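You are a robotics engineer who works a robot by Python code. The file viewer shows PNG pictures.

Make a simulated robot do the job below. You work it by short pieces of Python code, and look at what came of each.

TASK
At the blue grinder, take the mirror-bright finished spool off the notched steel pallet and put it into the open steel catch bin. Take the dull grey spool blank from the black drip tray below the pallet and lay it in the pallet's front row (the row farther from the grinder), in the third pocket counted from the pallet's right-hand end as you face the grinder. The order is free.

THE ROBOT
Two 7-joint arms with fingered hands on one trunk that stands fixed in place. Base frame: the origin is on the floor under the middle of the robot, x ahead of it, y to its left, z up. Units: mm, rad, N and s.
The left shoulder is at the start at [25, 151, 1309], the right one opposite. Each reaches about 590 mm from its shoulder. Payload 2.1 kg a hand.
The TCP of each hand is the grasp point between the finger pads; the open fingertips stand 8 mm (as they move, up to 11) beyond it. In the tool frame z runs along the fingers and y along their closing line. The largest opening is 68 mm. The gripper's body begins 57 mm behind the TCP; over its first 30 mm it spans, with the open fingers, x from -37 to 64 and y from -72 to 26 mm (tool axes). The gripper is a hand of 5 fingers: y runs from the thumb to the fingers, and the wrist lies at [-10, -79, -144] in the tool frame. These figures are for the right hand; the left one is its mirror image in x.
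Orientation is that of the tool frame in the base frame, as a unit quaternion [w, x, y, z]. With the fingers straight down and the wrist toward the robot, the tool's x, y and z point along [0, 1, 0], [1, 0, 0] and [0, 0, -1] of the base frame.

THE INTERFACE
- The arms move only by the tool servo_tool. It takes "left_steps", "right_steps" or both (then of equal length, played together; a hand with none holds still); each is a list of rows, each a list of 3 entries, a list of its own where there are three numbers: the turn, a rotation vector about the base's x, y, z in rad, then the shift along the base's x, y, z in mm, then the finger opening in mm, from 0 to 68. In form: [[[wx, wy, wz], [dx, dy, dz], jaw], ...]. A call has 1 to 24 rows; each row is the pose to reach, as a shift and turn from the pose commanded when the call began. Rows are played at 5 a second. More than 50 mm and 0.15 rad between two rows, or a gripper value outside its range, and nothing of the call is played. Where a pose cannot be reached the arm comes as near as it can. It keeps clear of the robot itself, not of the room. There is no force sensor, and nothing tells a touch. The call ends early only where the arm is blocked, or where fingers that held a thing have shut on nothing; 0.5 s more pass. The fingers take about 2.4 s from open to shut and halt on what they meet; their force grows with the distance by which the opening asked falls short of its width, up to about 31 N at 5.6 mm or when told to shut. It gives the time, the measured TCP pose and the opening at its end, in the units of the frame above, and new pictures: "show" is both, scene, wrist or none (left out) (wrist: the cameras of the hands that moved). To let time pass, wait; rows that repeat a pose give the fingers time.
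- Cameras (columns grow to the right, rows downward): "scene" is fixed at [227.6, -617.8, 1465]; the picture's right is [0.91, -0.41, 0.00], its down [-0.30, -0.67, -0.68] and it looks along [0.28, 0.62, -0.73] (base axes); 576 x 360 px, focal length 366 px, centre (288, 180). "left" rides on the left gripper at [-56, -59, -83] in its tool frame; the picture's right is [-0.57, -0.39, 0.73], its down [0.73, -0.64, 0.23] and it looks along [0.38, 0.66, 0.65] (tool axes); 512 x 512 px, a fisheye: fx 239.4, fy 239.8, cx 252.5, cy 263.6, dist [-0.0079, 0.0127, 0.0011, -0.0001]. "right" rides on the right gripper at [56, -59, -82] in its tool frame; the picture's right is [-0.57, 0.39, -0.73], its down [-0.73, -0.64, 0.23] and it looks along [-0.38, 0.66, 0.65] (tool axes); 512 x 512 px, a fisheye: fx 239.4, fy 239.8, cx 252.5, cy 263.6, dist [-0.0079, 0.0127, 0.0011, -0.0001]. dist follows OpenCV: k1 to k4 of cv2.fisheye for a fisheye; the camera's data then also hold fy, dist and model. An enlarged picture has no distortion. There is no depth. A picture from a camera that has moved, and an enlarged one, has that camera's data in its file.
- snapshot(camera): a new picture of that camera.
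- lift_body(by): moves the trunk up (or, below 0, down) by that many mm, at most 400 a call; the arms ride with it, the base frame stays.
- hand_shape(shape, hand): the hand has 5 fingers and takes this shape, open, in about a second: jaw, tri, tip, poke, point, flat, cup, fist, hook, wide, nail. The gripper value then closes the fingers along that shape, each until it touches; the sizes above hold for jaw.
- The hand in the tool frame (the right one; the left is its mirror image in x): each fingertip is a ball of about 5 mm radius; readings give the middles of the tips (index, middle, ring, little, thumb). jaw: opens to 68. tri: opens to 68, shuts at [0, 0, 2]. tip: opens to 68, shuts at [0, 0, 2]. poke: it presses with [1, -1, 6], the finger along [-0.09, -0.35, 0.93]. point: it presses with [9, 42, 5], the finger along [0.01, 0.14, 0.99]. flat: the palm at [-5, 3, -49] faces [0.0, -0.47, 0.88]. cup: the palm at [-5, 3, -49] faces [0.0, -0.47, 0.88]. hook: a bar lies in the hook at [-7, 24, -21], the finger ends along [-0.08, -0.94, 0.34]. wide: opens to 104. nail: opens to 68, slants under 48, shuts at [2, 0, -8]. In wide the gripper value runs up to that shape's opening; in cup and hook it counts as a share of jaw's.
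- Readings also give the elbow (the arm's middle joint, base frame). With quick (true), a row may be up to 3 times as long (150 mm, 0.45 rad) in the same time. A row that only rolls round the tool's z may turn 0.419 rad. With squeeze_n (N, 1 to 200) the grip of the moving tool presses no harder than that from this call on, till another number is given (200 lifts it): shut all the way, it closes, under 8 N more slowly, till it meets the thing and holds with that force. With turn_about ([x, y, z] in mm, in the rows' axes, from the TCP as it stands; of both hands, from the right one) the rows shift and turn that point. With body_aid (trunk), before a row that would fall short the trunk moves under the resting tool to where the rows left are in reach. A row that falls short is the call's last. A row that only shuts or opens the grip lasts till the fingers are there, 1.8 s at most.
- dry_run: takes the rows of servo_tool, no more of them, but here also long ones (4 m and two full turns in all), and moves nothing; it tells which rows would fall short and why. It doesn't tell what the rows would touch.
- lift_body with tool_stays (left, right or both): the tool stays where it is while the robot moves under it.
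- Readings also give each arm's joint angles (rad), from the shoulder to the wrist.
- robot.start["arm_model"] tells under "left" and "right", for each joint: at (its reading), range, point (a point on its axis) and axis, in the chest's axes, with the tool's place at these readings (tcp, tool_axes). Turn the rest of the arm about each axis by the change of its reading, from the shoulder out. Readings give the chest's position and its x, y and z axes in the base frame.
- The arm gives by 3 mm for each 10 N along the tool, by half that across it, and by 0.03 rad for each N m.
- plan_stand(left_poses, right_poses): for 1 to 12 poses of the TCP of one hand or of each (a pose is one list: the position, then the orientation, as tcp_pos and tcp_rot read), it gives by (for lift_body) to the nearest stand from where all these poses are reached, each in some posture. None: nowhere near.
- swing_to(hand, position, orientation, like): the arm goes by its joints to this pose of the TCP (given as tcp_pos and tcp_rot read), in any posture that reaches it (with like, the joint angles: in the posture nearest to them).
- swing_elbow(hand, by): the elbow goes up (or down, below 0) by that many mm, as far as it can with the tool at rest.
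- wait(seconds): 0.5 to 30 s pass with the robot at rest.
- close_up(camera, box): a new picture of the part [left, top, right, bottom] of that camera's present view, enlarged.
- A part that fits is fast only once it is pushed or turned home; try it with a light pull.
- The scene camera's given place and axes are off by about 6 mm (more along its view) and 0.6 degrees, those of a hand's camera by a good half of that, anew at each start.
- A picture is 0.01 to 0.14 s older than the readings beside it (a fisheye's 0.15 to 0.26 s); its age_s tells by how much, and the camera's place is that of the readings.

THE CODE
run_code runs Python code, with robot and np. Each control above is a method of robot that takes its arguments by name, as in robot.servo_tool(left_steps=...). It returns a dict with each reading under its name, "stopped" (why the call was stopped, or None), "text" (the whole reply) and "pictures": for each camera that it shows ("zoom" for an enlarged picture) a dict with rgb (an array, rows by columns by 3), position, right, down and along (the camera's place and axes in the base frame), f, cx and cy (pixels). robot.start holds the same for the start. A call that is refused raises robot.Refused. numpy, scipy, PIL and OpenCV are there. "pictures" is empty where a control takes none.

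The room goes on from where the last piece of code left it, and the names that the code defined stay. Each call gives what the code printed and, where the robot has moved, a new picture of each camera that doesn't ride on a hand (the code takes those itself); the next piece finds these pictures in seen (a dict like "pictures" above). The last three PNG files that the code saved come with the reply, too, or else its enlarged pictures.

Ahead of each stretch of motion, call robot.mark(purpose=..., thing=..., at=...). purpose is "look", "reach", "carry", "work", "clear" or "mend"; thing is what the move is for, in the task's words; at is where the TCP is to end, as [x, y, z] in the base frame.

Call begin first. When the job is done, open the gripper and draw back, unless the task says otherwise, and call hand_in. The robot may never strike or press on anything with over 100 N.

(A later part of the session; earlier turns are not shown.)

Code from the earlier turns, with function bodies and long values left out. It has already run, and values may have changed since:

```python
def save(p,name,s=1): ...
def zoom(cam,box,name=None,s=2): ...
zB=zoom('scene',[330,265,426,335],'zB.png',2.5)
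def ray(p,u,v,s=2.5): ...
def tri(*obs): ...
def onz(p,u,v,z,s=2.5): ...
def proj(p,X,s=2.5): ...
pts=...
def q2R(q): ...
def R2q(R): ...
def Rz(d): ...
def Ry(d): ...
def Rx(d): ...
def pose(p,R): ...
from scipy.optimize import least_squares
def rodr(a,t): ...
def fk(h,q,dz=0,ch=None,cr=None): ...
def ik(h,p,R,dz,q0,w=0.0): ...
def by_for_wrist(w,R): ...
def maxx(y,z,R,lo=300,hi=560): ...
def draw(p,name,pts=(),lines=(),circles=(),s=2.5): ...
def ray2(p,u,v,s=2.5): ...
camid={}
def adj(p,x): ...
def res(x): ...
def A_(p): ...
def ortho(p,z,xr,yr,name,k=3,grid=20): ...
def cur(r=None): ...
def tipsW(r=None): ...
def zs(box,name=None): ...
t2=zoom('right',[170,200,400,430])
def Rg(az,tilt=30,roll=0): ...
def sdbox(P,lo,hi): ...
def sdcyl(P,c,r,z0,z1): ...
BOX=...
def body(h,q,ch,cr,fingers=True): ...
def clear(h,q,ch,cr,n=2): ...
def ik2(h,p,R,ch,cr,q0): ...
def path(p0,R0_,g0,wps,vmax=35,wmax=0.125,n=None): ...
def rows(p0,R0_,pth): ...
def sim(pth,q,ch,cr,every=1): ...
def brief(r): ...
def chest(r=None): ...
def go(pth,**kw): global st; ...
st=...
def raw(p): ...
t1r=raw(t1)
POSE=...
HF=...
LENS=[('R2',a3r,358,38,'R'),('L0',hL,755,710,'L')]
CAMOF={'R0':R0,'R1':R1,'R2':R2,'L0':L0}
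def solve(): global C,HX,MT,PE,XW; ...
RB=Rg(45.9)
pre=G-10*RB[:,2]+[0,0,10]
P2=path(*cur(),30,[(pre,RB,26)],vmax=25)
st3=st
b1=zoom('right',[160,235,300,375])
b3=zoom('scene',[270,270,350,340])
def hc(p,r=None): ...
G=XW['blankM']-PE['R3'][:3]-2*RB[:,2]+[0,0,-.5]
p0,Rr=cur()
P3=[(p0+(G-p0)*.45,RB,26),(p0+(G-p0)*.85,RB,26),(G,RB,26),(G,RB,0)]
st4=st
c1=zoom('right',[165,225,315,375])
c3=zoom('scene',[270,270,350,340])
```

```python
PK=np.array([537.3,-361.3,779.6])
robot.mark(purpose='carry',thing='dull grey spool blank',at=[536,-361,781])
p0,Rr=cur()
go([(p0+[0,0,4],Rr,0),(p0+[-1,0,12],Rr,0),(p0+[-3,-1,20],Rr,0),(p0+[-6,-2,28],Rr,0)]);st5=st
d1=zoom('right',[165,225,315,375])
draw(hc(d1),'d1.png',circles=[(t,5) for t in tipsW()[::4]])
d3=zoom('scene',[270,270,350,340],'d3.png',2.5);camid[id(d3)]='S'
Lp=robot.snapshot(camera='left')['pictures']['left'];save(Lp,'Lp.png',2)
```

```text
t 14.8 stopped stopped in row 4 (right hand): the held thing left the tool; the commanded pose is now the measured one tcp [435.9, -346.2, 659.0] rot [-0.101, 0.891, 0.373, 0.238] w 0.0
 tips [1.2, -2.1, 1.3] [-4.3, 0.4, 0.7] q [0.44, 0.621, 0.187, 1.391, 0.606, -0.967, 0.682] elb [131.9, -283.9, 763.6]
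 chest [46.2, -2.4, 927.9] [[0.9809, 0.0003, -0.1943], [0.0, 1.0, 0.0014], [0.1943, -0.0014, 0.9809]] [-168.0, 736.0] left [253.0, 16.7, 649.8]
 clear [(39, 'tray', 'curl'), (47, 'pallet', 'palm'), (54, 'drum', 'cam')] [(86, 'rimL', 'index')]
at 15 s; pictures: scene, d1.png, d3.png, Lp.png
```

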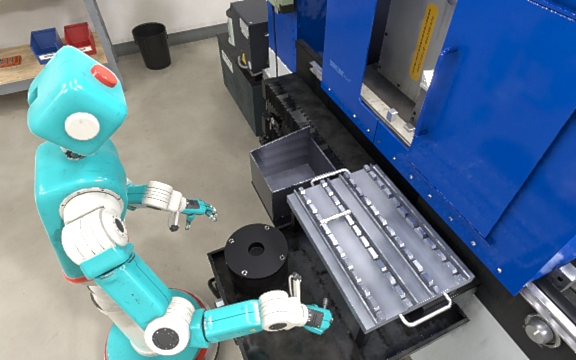

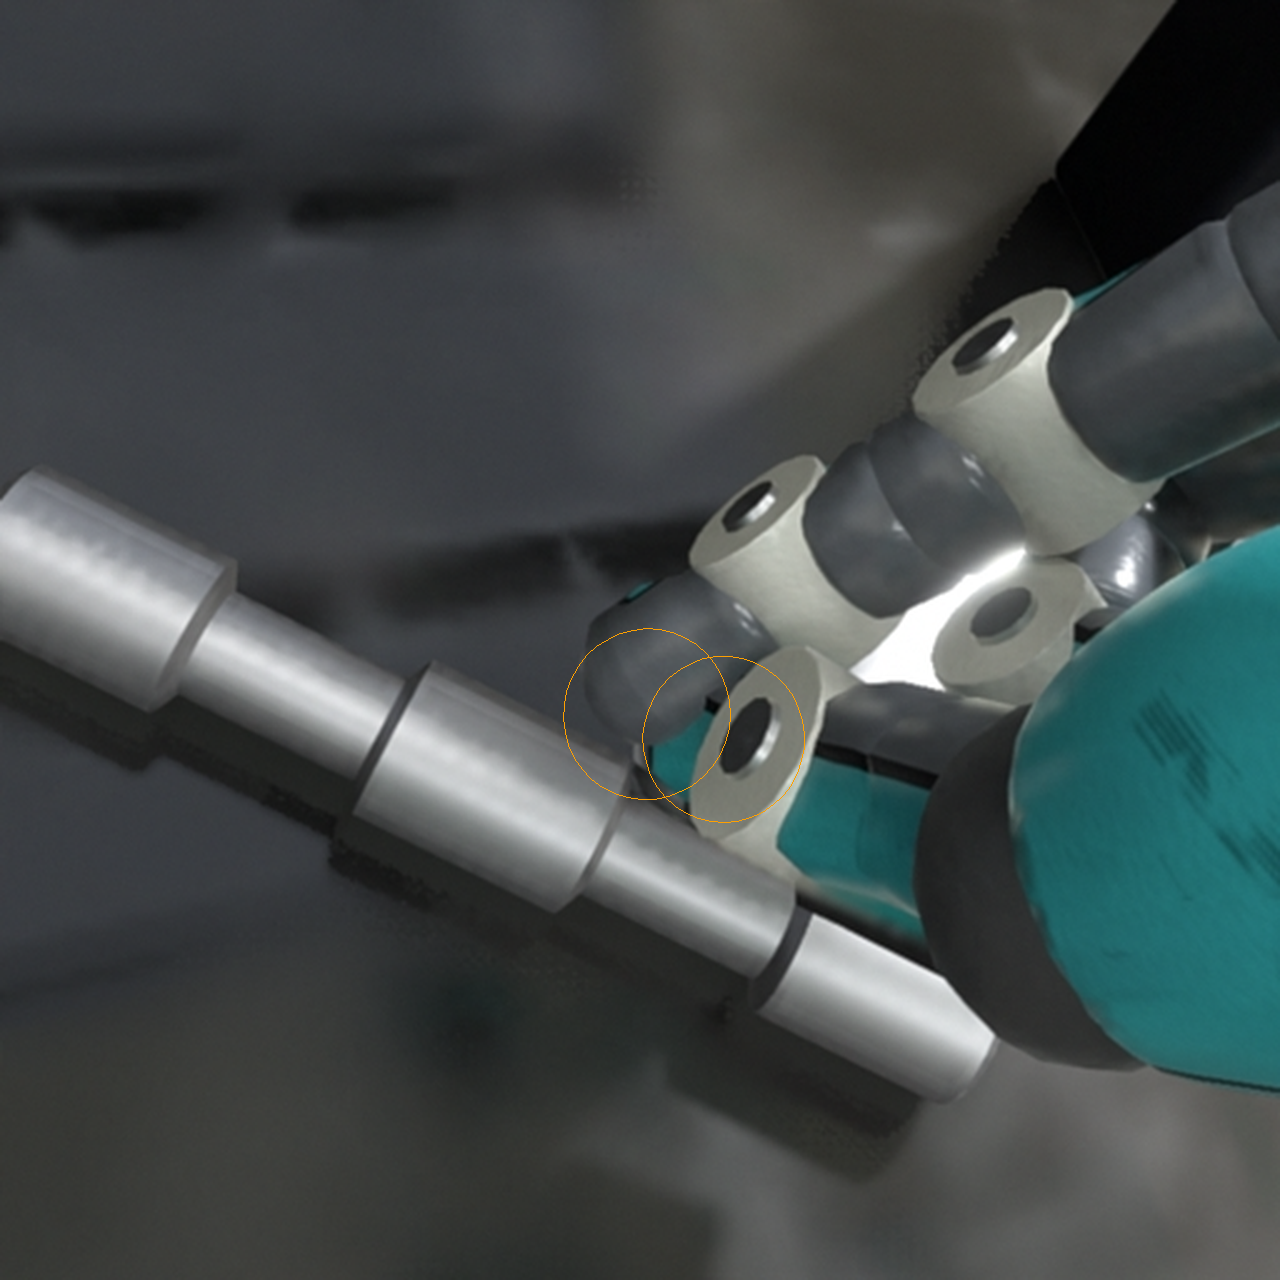

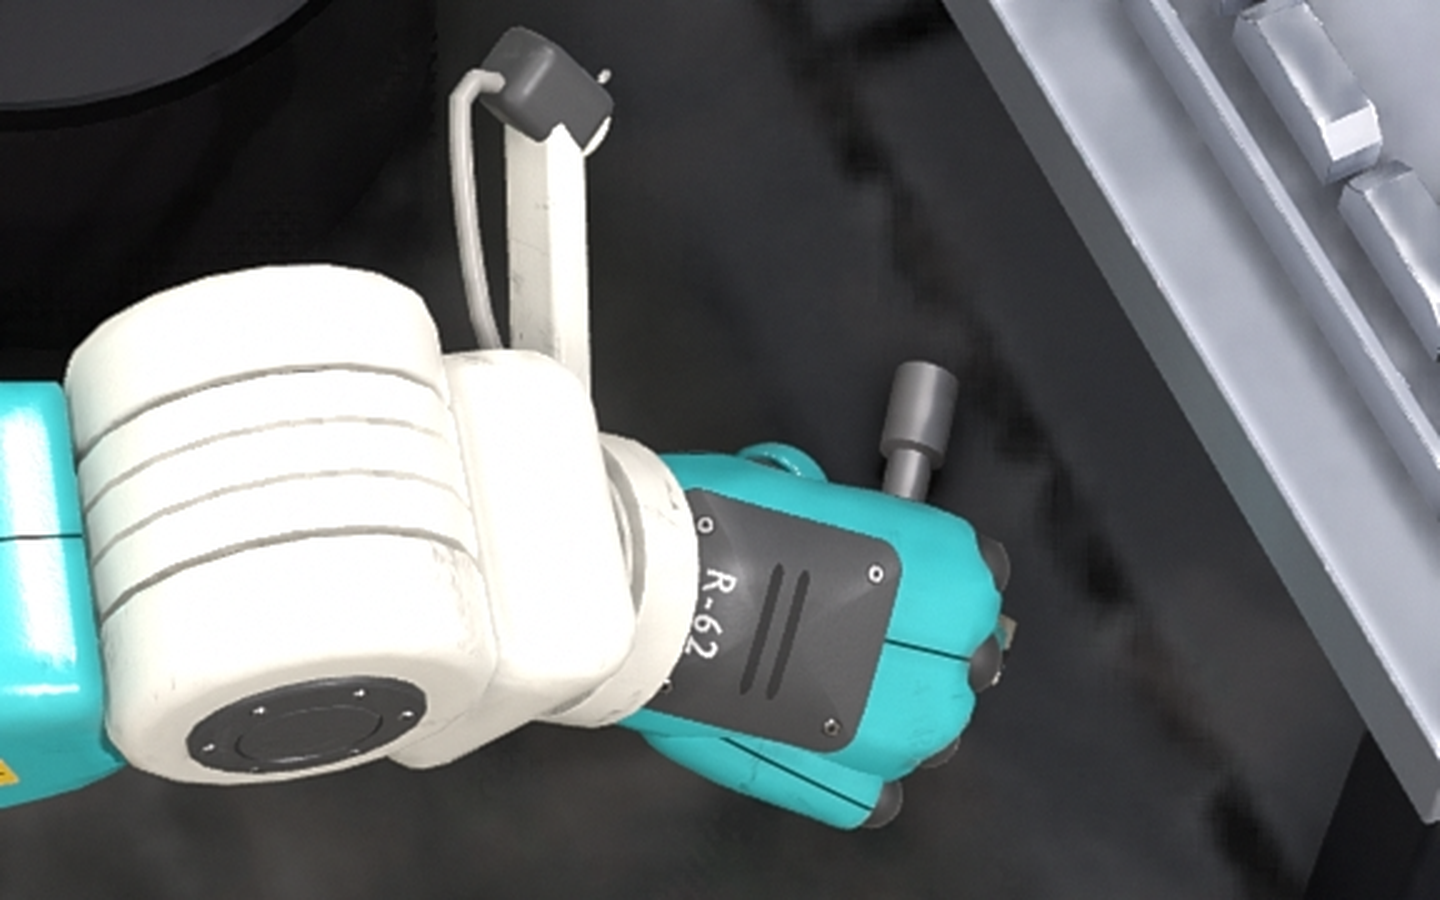

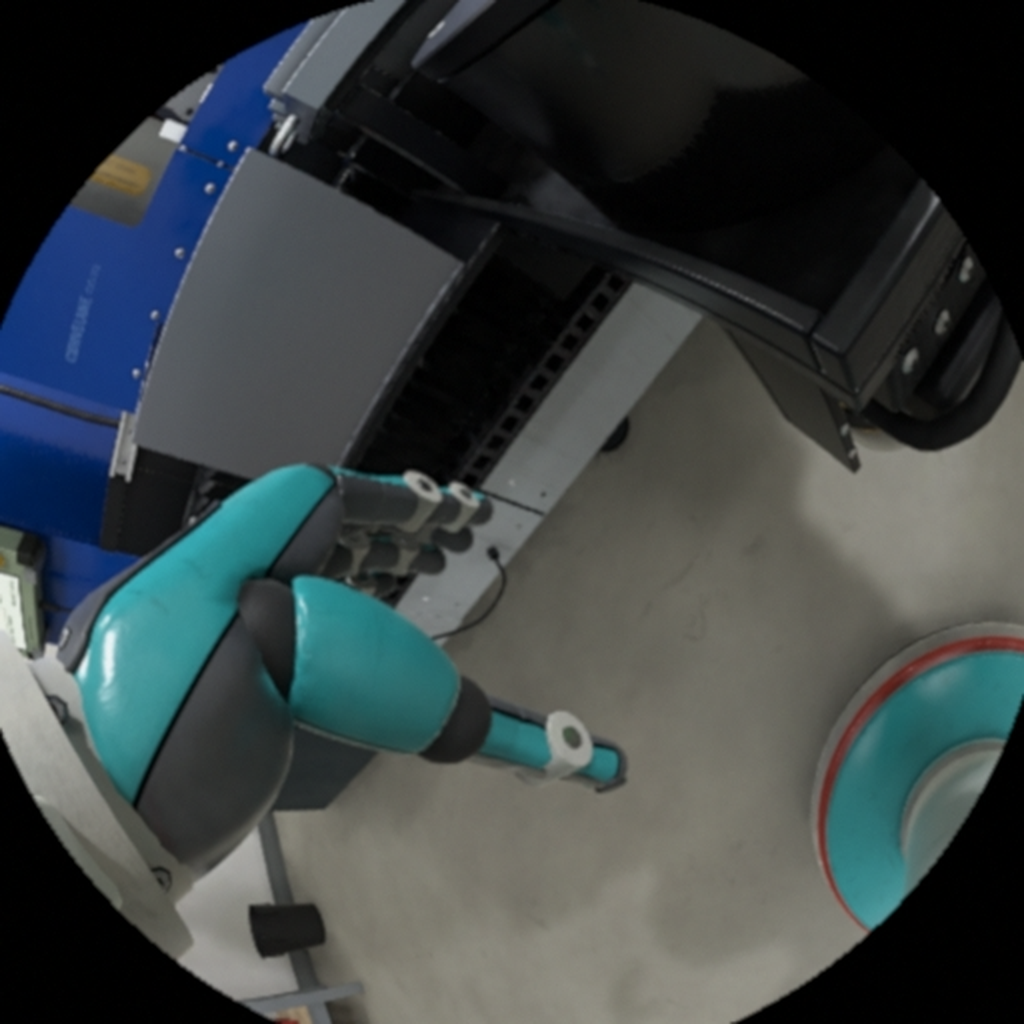

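```python
h=hc(d1)
M=onz(h,493,786,631.8);E1=onz(h,192.5,635.5,631.8);E2=onz(h,789,934,631.8)
print(M,E1,E2,np.degrees(np.arctan2(*(E1-E2)[[1,0]])),np.linalg.norm(E1-M),np.linalg.norm(E2-M))
print('scene far end',onz(A_(d3),928,378,631.8),tri((A_(d3),912,455),(h,192.5,635.5)))
def dia(h,a,b,X):
    d1_=ray(h,*a)[1];d2_=ray(h,*b)[1];return 2*np.linalg.norm(X-h['position'])*np.sin(np.arccos(d1_@d2_)/2)
print('dia d1',dia(h,(433,660),(349,812),onz(h,391,736,631.8)),dia(h,(633,762),(556,912),onz(h,594,837,631.8)))
hcc=hc(c1,st4)
print('dia c1',dia(hcc,(586,563),(484,735),onz(hcc,535,649,631.8)),'land',np.linalg.norm(onz(h,391,736,631.8)-onz(h,594.5,837,631.8)))
p4,R4=cur(st4);print('spool in tool at grip',R4.T@(onz(hcc,650,715,631.8)-p4))
# finger discs triangulated at the start pose
p,R=POSE['R0']
for n,a,b in (('thumbIP',(503,666),(209,629)),('idxDIP',(1068,506),(424,203))):
    for xx in (-5.5,):
        o,d=ray(A_(t1r),*a);o=R.T@(o-p);d=R.T@d;print(n,'scene, far disc',o+d*(xx-o[0])/d[0])
    o,d=ray(A_(t2),*b,2);o=R.T@(o-p);d=R.T@d;print(n,'hand, near disc',o+d*(5.5-o[0])/d[0])
```

```text
[ 441.7 -342.   631.8] [ 457.  -323.5  631.8] [ 426.3 -360.6  631.8] 50.39628997282262 24.041921066382507 24.174152722826722
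scene far end [ 466.3 -311.   631.8] (array([ 456.3, -323.3,  633.1]), array([0.2, 0.2]))
dia d1 11.959328541987633 11.70831146084189
dia c1 11.643468768130845 land 16.420126586022583
spool in tool at grip [ 0.4 -2.1  1. ]
thumbIP scene, far disc [ -5.5 -34.3 -15. ]
thumbIP hand, near disc [  5.5 -35.2 -12.6]
idxDIP scene, far disc [ -5.5  33.3 -12.2]
idxDIP hand, near disc [  5.5  34.7 -10.8]
at 15 s; pictures: none, as the robot has not moved
```

```python
RB=Rg(50.4);a=Rz(50.4)@[1,0,0]
G=M+1.0*a+1.0*RB[:,1];G[2]=627.3
robot.mark(purpose='mend',thing='dull grey spool blank',at=G.round().tolist())
p0,Rr=cur()
go([(p0,Rr,26),(G+[-1.5,-1,22],Rg(49),26),(G+[0,0,10],RB,26),(G+[0,0,3],RB,26),(G,RB,26)]);st6=st
print(G)
e1=zoom('right',[165,225,315,375])
draw(hc(e1),'e1.png',circles=[(t,5) for t in tipsW()[::4]],pts=[M,E1])
```

```text
t 16.9 stopped None tcp [443.4, -341.6, 629.4] rot [-0.11, 0.874, 0.411, 0.235] w 26.6
 tips [0.0, 17.4, 2.2] [0.8, -18.0, 2.1] q [0.501, 0.602, 0.127, 1.18, 0.731, -0.824, 0.473] elb [141.4, -279.3, 761.5]
 chest [45.5, -1.2, 929.0] [[0.9811, 0.0001, -0.1933], [0.0001, 1.0, 0.001], [0.1933, -0.0009, 0.9811]] [-168.0, 736.0] left [252.5, 17.0, 649.9]
 clear [(10, 'tray', 'curl'), (45, 'drum', 'cam'), (54, 'leg', 'curl')] [(88, 'rimL', 'index')]
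[ 443.1 -341.9  627.3]
at 17 s; pictures: scene, e1.png
```

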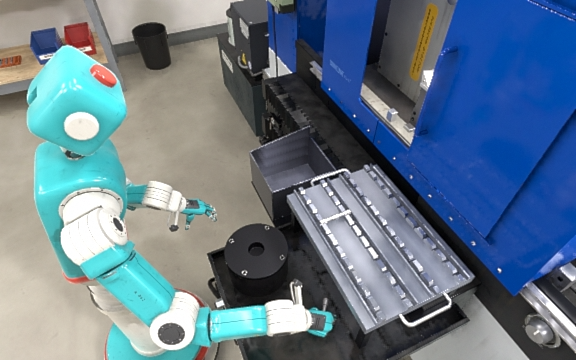

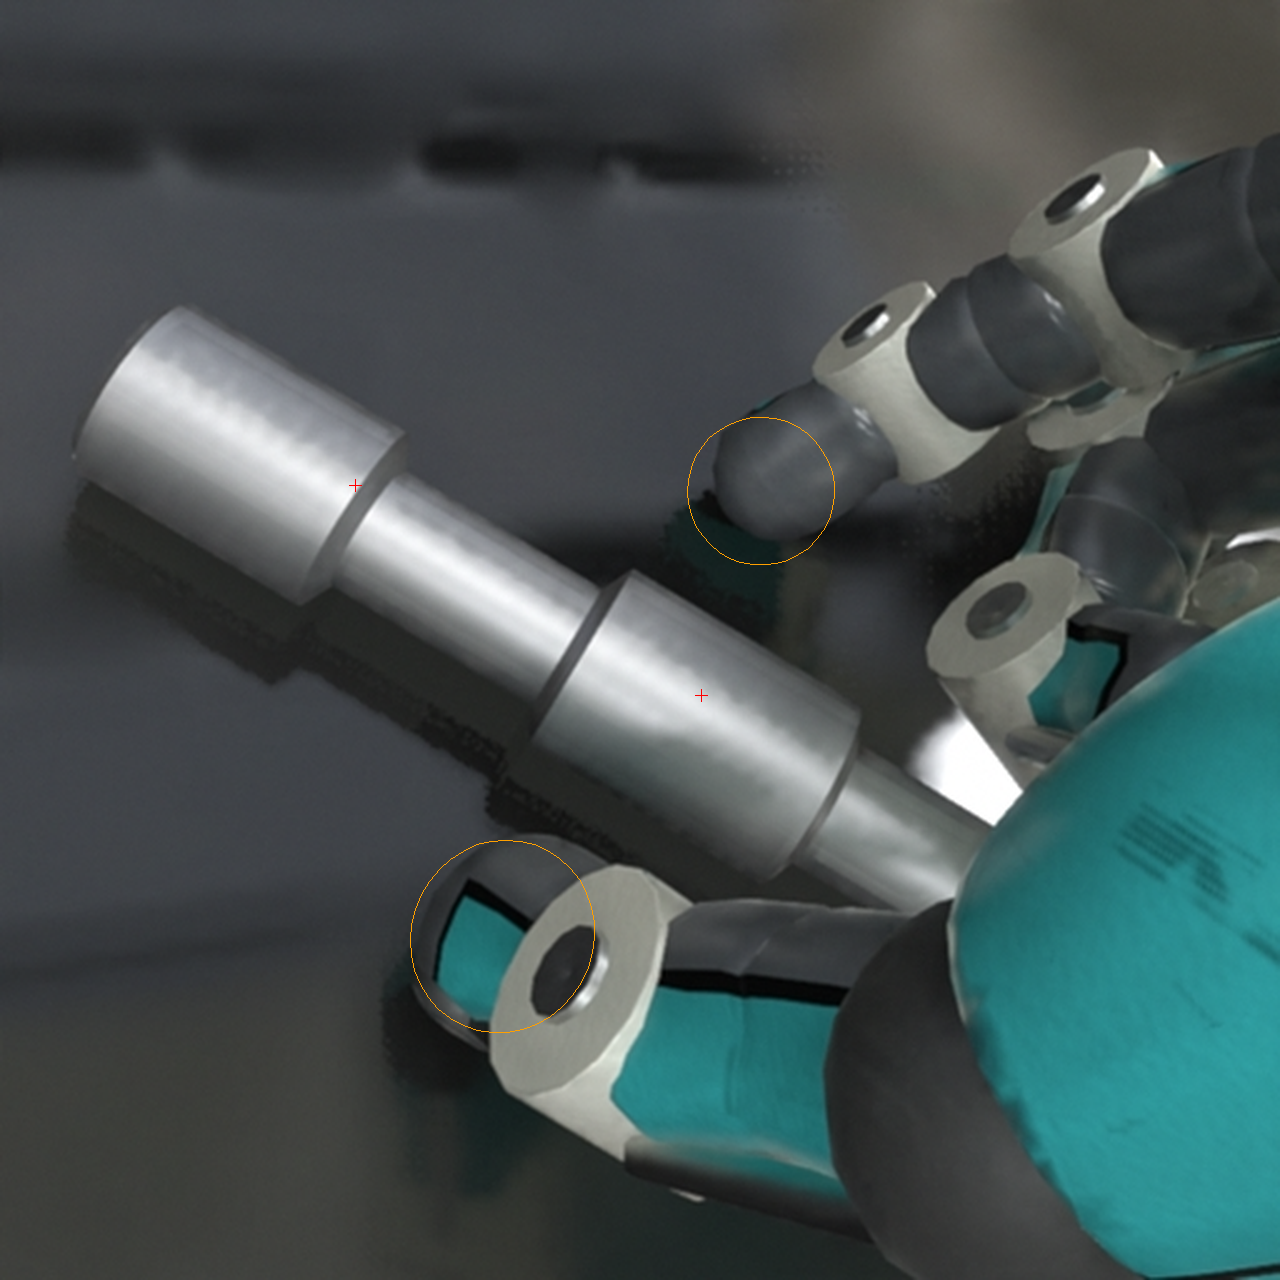

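```python
p0,Rr=cur()
go([(p0,Rr,0)],squeeze_n=8);st7=st
e2=zoom('right',[165,225,315,375])
draw(hc(e2),'e2.png',circles=[(t,5) for t in tipsW()[::4]],pts=[M,E1])
```

```text
t 18.6 stopped None tcp [443.7, -341.7, 629.3] rot [-0.11, 0.874, 0.411, 0.235] w 4.9
 tips [0.7, 8.5, 3.4] [2.4, -7.2, 4.0] q [0.504, 0.602, 0.127, 1.176, 0.73, -0.824, 0.473] elb [141.4, -279.3, 761.5]
 chest [45.4, -1.1, 928.9] [[0.9811, 0.0001, -0.1933], [0.0001, 1.0, 0.0009], [0.1933, -0.0009, 0.9811]] [-168.0, 736.0] left [253.0, 16.8, 649.8]
 clear [(10, 'tray', 'curl'), (45, 'drum', 'cam'), (54, 'leg', 'curl')] [(87, 'rimL', 'index')]
at 19 s; pictures: scene, e2.png
```

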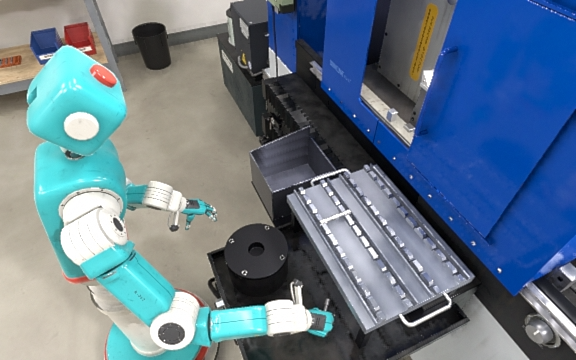

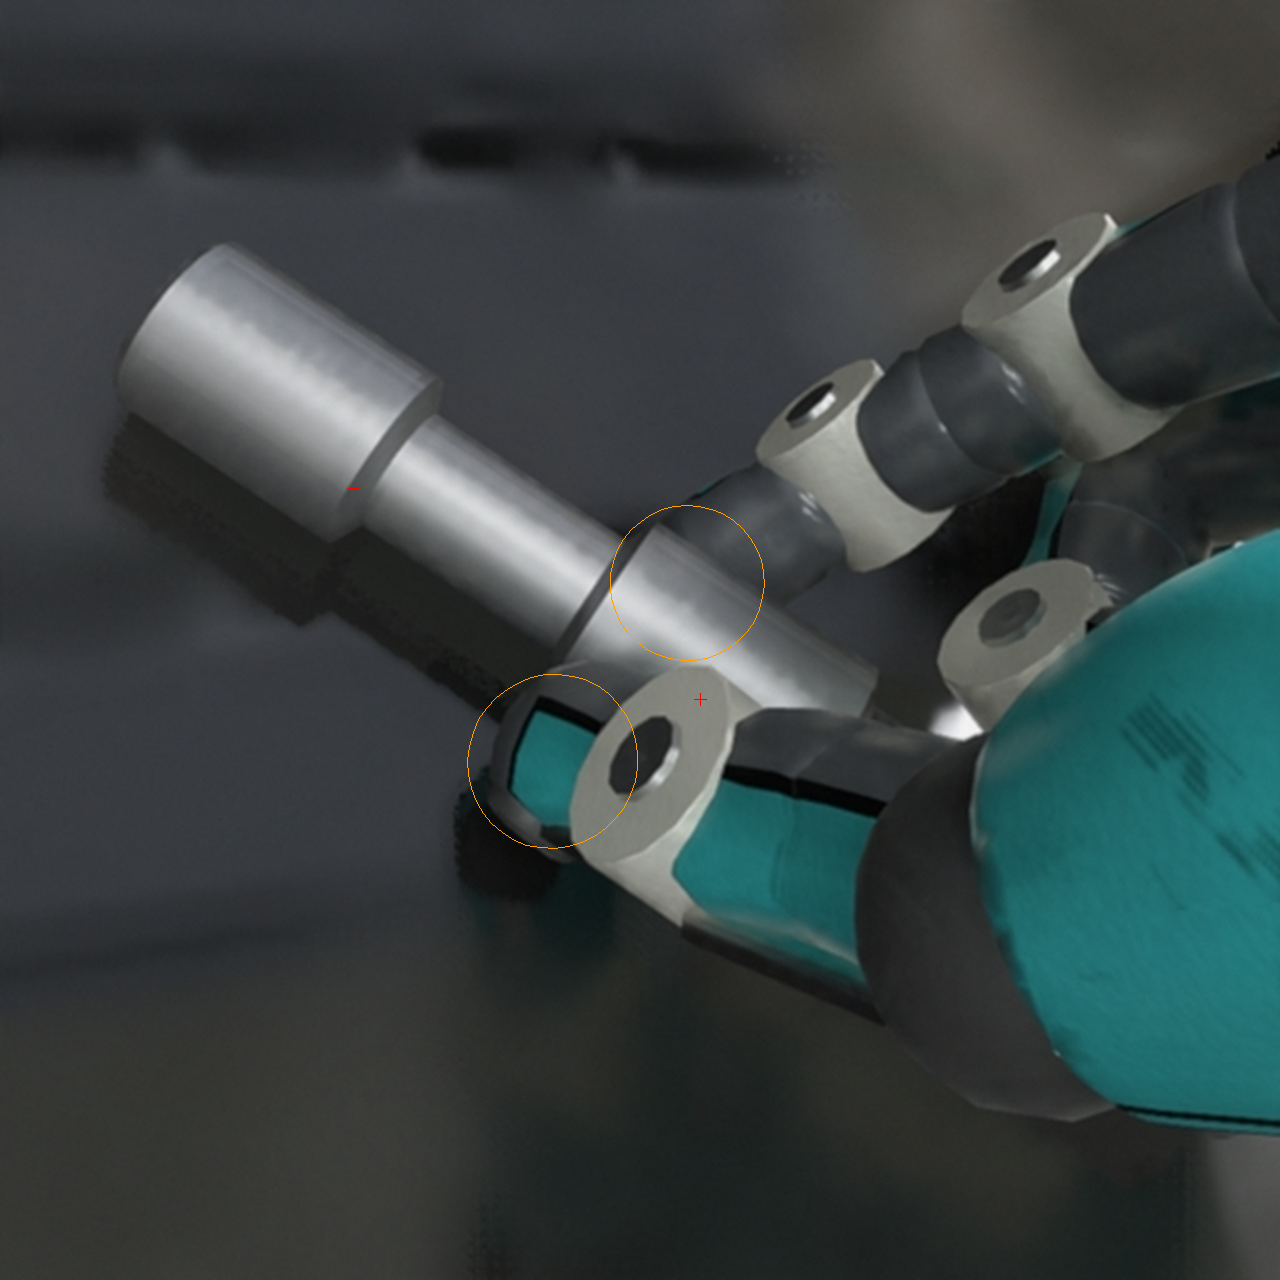

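```python
robot.mark(purpose='carry',thing='dull grey spool blank',at=[536,-361,779])
p0,Rr=cur()
go([(p0+[0,0,4],Rr,0),(p0+[0,0,10],Rr,0),(p0+[0,0,17],Rr,0),(p0+[-1,0,24],Rr,0)]);st8=st
f1=zoom('right',[165,225,315,375])
draw(hc(f1),'f1.png',circles=[(t,5) for t in tipsW()[::4]])
f3=zoom('scene',[270,270,350,340],'f3.png',2.5);camid[id(f3)]='S'
```

```text
t 19.9 stopped None tcp [441.6, -342.3, 651.4] rot [-0.111, 0.874, 0.411, 0.234] w 4.9
 tips [0.1, 9.6, 3.4] [1.3, -6.8, 1.6] q [0.483, 0.632, 0.148, 1.292, 0.71, -0.915, 0.543] elb [138.3, -283.7, 765.6]
 chest [45.7, -3.0, 929.9] [[0.9809, 0.0003, -0.1945], [0.0, 1.0, 0.0015], [0.1945, -0.0015, 0.9809]] [-168.0, 736.0] left [253.0, 16.7, 649.9]
 clear [(33, 'tray', 'curl'), (45, 'pallet', 'palm'), (52, 'drum', 'cam')] [(87, 'rimL', 'index')]
at 20 s; pictures: scene, f1.png, f3.png
```

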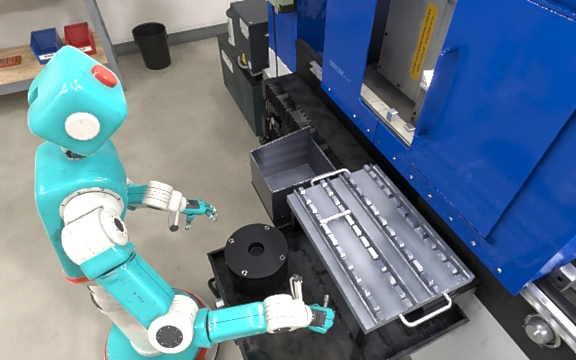

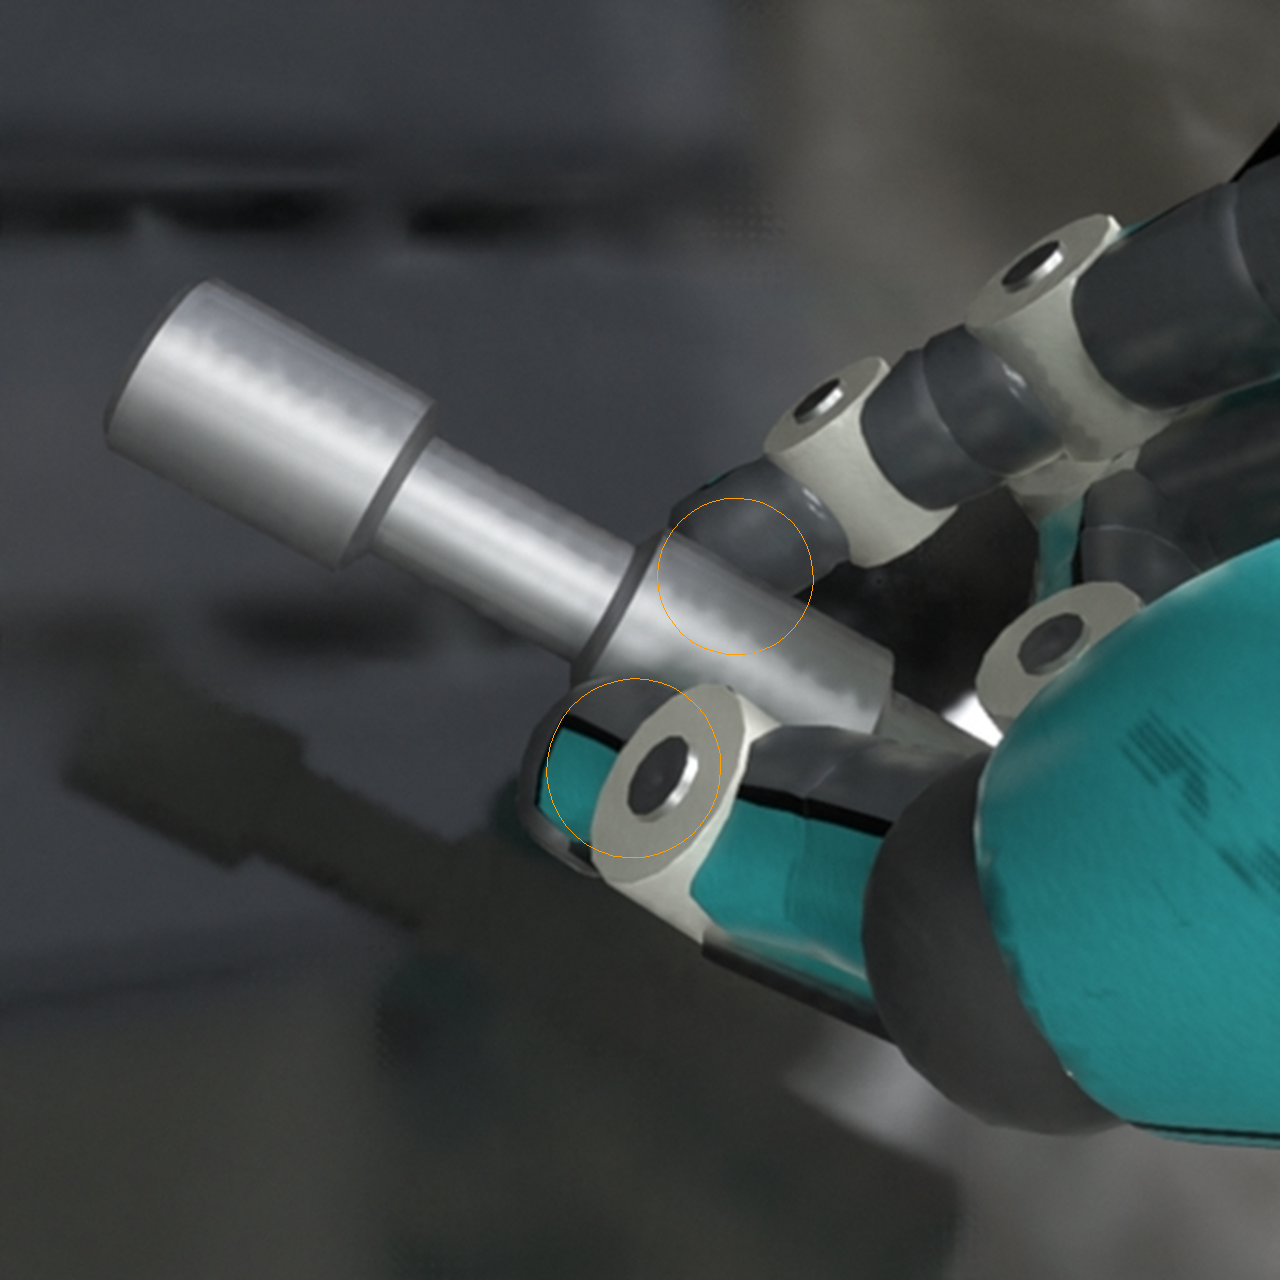

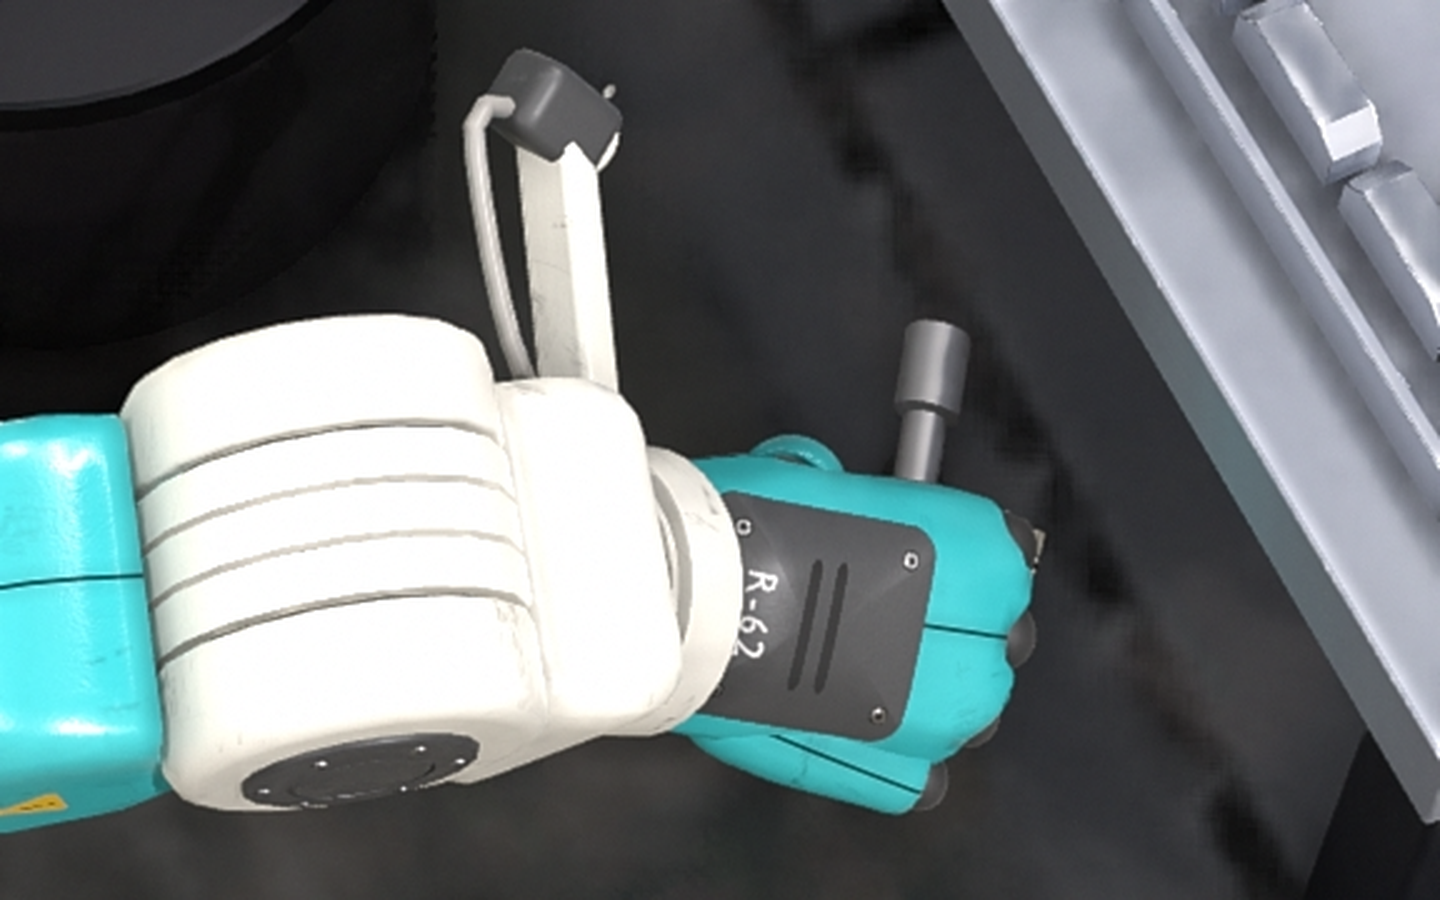

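```python
RAD=5.93
def sil(h,c,a,s,side,r=RAD):
    X=c+s*a;v=h['position']-X;v=v-(v@a)*a;D=np.linalg.norm(v);v/=D;w=np.cross(a,v)
    return X+r*((r/D)*v+side*np.sqrt(1-(r/D)**2)*w)
def fitspool(obs,c0,az0,sp=3):
    def un(x):
        return x[:3],np.array([np.cos(x[4])*np.cos(x[3]),np.cos(x[4])*np.sin(x[3]),np.sin(x[4])])
    def f(x):
        c,a=un(x);r=list((c-c0)/sp)+[x[4]/.15]
        for h,s,side,u,v in obs:
            if side==0: e=proj(h,c+s*a)-[u,v]
            else: e=min((proj(h,sil(h,c,a,s,k))-[u,v] for k in (1,-1)),key=np.linalg.norm)
            r+=list(e/2.5)
        return np.array(r)
    s=least_squares(f,np.r_[c0,np.radians(az0),0],x_scale=[1,1,1,.02,.02]);c,a=un(s.x)
    print('centre',c,'az %.1f pitch %.1f'%tuple(np.degrees(s.x[3:])),'res',(s.fun[4:]*2.5).round())
    return c,a
h=hc(e1,st6);fitspool([(h,24.1,1,406,434),(h,24.1,1,298,605),(h,8.2,1,634,569),(h,8.2,1,529,742),(h,-8.2,1,862,706),(h,-8.2,1,765,882),(h,38.9,1,186,305),(h,38.9,1,76,472)],M,50)
h=hc(f1,st8);s_=A_(f3)
c,a=fitspool([(h,24.1,1,434,404),(h,24.1,1,337,571),(h,8.2,1,668,526),(h,-8.2,1,893,654),(h,38.9,1,212,279),(h,38.9,1,108,445),(s_,24.1,0,929,407)],cur()[0]+[0,0,2],52)
p,R=cur();cT=R.T@(c-p);aT=R.T@a;print(cT,aT.round(3).tolist())
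# pocket from the refit
sB=A_(zB);zt=XW['toothR1'][2]
T=[onz(sB,*uv,zt) for uv in [(497,265),(545,243),(453,190),(497,165),(820,113),(866,90),(775,50),(820,30)]];print(np.array(T),np.mean(T,0))
print(XW['toothR1'],XW['toothR2'],XW['toothL1'],XW['toothL4'],XW['spoolN'])
mid=(XW['toothR1'][1]+XW['toothL1'][1])/2;pitch=(XW['spoolN'][1]-mid)/2;print(mid,pitch,mid-3*pitch)
P4=path(*cur(),0,[([420,-350,705],Rg(38),0),([412,-357,770],Rg(20),0),([440,-361,812],Rg(8),0),([500,-361,813],Rg(0),0),([536,-361,800],Rg(-2),0)],vmax=26,wmax=.11)
print(len(P4),robot.dry_run(right_steps=rows(*cur(),P4))['text'])
sim(P4,st['right_joint angles'],*chest(),2)
def spclear(pth,cT,aT):
    out=[]
    for p,R,g in pth:
        P=np.array([p+R@(cT+s*aT) for s in np.linspace(-38,38,13)])
        out.append(round(min([sdbox(P,*b).min() for b in BOX.values()]+[sdcyl(P,(349.5,-166),77,630,724).min()])-6))
    return out
print(spclear(P4,cT,aT))
```

```text
centre [ 440.9 -342.4  629.4] az 52.9 pitch 3.4 res [-1. -2. -2.  0. -1. -1.  1.  1.  0.  0.  0. -0.  4. -2. -1.  3.]
centre [ 442.7 -344.4  650.1] az 55.3 pitch 3.8 res [ 1. -6. -4.  2. -3.  0.  1.  0.  3. -4. -1.  5. -5. 10.]
[-1.4  2.2  0.7] [0.894, -0.085, 0.441]
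[[ 502.1 -368.9  777.2]
 [ 511.  -368.9  777.2]
 [ 502.6 -355.   777.2]
 [ 511.4 -354.1  777.2]
 [ 563.9 -368.   777.2]
 [ 573.1 -367.7  777.2]
 [ 563.8 -355.5  777.2]
 [ 572.6 -355.5  777.2]] [ 537.6 -361.7  777.2]
[ 501.5 -446.8  777.2] [ 510.8 -446.6  777.3] [501.9 -78.3 777.2] [573.2 -78.4 777.5] [ 500.4 -196.6  779.6]
-262.5318909382357 32.944798911670475 -361.3662876732471
12 every row is in reach
right fingertips at the last pose, as now bent (base frame): [[538.0, -370.0, 798.0], [515.0, -357.0, 830.0], [502.0, -356.0, 828.0], [494.0, -353.0, 827.0], [539.0, -353.0, 799.0]]
0 [ 435.5 -344.2  663.4] e0.0 [0.45, 0.64, 0.17, 1.38, 0.66, -0.96, 0.63] elb [ 131. -286.  766.] d357 [(42, 'tray', 'curl'), (43, 'pallet', 'palm')]
2 [ 419.  -350.6  710.1] e0.0 [0.39, 0.65, 0.26, 1.67, 0.47, -1.2, 0.94] elb [ 120. -290.  765.] d320 [(37, 'pallet', 'index'), (62, 'comb1', 'index')]
4 [ 412.6 -355.5  755.1] e0.0 [0.47, 0.66, 0.26, 1.82, 0.31, -1.47, 1.17] elb [ 134. -291.  771.] d298 [(49, 'pallet', 'index'), (67, 'comb1', 'index')]
6 [ 427.5 -360.3  804.1] e0.0 [0.75, 0.67, 0.11, 1.76, 0.14, -1.71, 1.33] elb [ 175. -290.  796.] d307 [(69, 'pallet', 'index'), (73, 'comb1', 'index')]
8 [ 472.7 -361.   812.8] e0.0 [1.04, 0.58, -0.08, 1.42, -0.05, -1.66, 1.44] elb [ 218. -269.  823.] d352 [(54, 'comb1', 'index'), (59, 'pallet', 'curl')]
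10 [ 524.2 -361.   806.1] e0.0 [1.34, 0.44, -0.21, 0.86, -0.18, -1.42, 1.55] elb [ 255. -241.  866.] d403 [(33, 'comb1', 'curl'), (47, 'pallet', 'curl')]
11 [ 536. -361.  800.] e0.0 [1.44, 0.4, -0.24, 0.63, -0.21, -1.3, 1.59] elb [ 264. -232.  884.] d415 [(27, 'comb1', 'curl'), (41, 'pallet', 'curl')]
[28, 52, 33, 19, 17, 20, 31, 30, 29, 28, 19, 13]
at 20 s; pictures: scene
```

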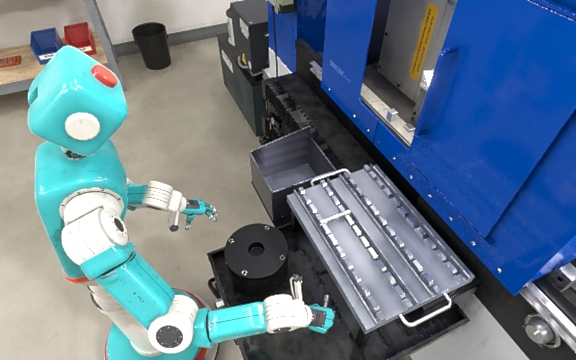

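```python
robot.mark(purpose='carry',thing='dull grey spool blank',at=[538,-360,779])
P4=path(*cur(),0,[([418,-350,705],Rg(38),0),([410,-357,770],Rg(20),0),([440,-360,812],Rg(8),0),([500,-360,813],Rg(0),0),([537,-360,798],Rg(-2.5),0)],vmax=23,wmax=.10)
print(len(P4),spclear(P4,cT,aT));dr=robot.dry_run(right_steps=rows(*cur(),P4))['text'];print(dr[:60])
if dr.startswith('every'):
    go(P4);st9=st
    g1=zoom('right',[165,225,315,375],'g1.png',2.5)
    g3=zoom('scene',[330,245,426,325],'g3.png',2.5);camid[id(g3)]='S'
    g2=robot.snapshot(camera='right')['pictures']['right'];save(g2,'g2.png',2)
```

```text
14 [26, 46, 41, 27, 19, 19, 22, 32, 31, 30, 29, 26, 17, 11]
every row is in reach
right fingertips at the last pose, as 
t 23.3 stopped None tcp [541.3, -360.5, 798.6] rot [0.006, 0.966, -0.022, 0.258] w 5.5
 tips [0.1, 9.6, 3.4] [0.1, -7.1, 1.9] q [1.463, 0.384, -0.22, 0.586, -0.25, -1.281, 1.59] elb [263.9, -227.6, 887.1]
 chest [46.4, -0.7, 928.2] [[0.9807, 0.0002, -0.1954], [0.0, 1.0, 0.0011], [0.1954, -0.0011, 0.9807]] [-168.0, 736.0] left [253.0, 16.7, 649.8]
 clear [(27, 'comb1', 'curl'), (40, 'pallet', 'curl'), (48, 'comb2', 'index')] [(88, 'rimL', 'index')]
at 23 s; pictures: scene, g1.png, g3.png, g2.png
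```

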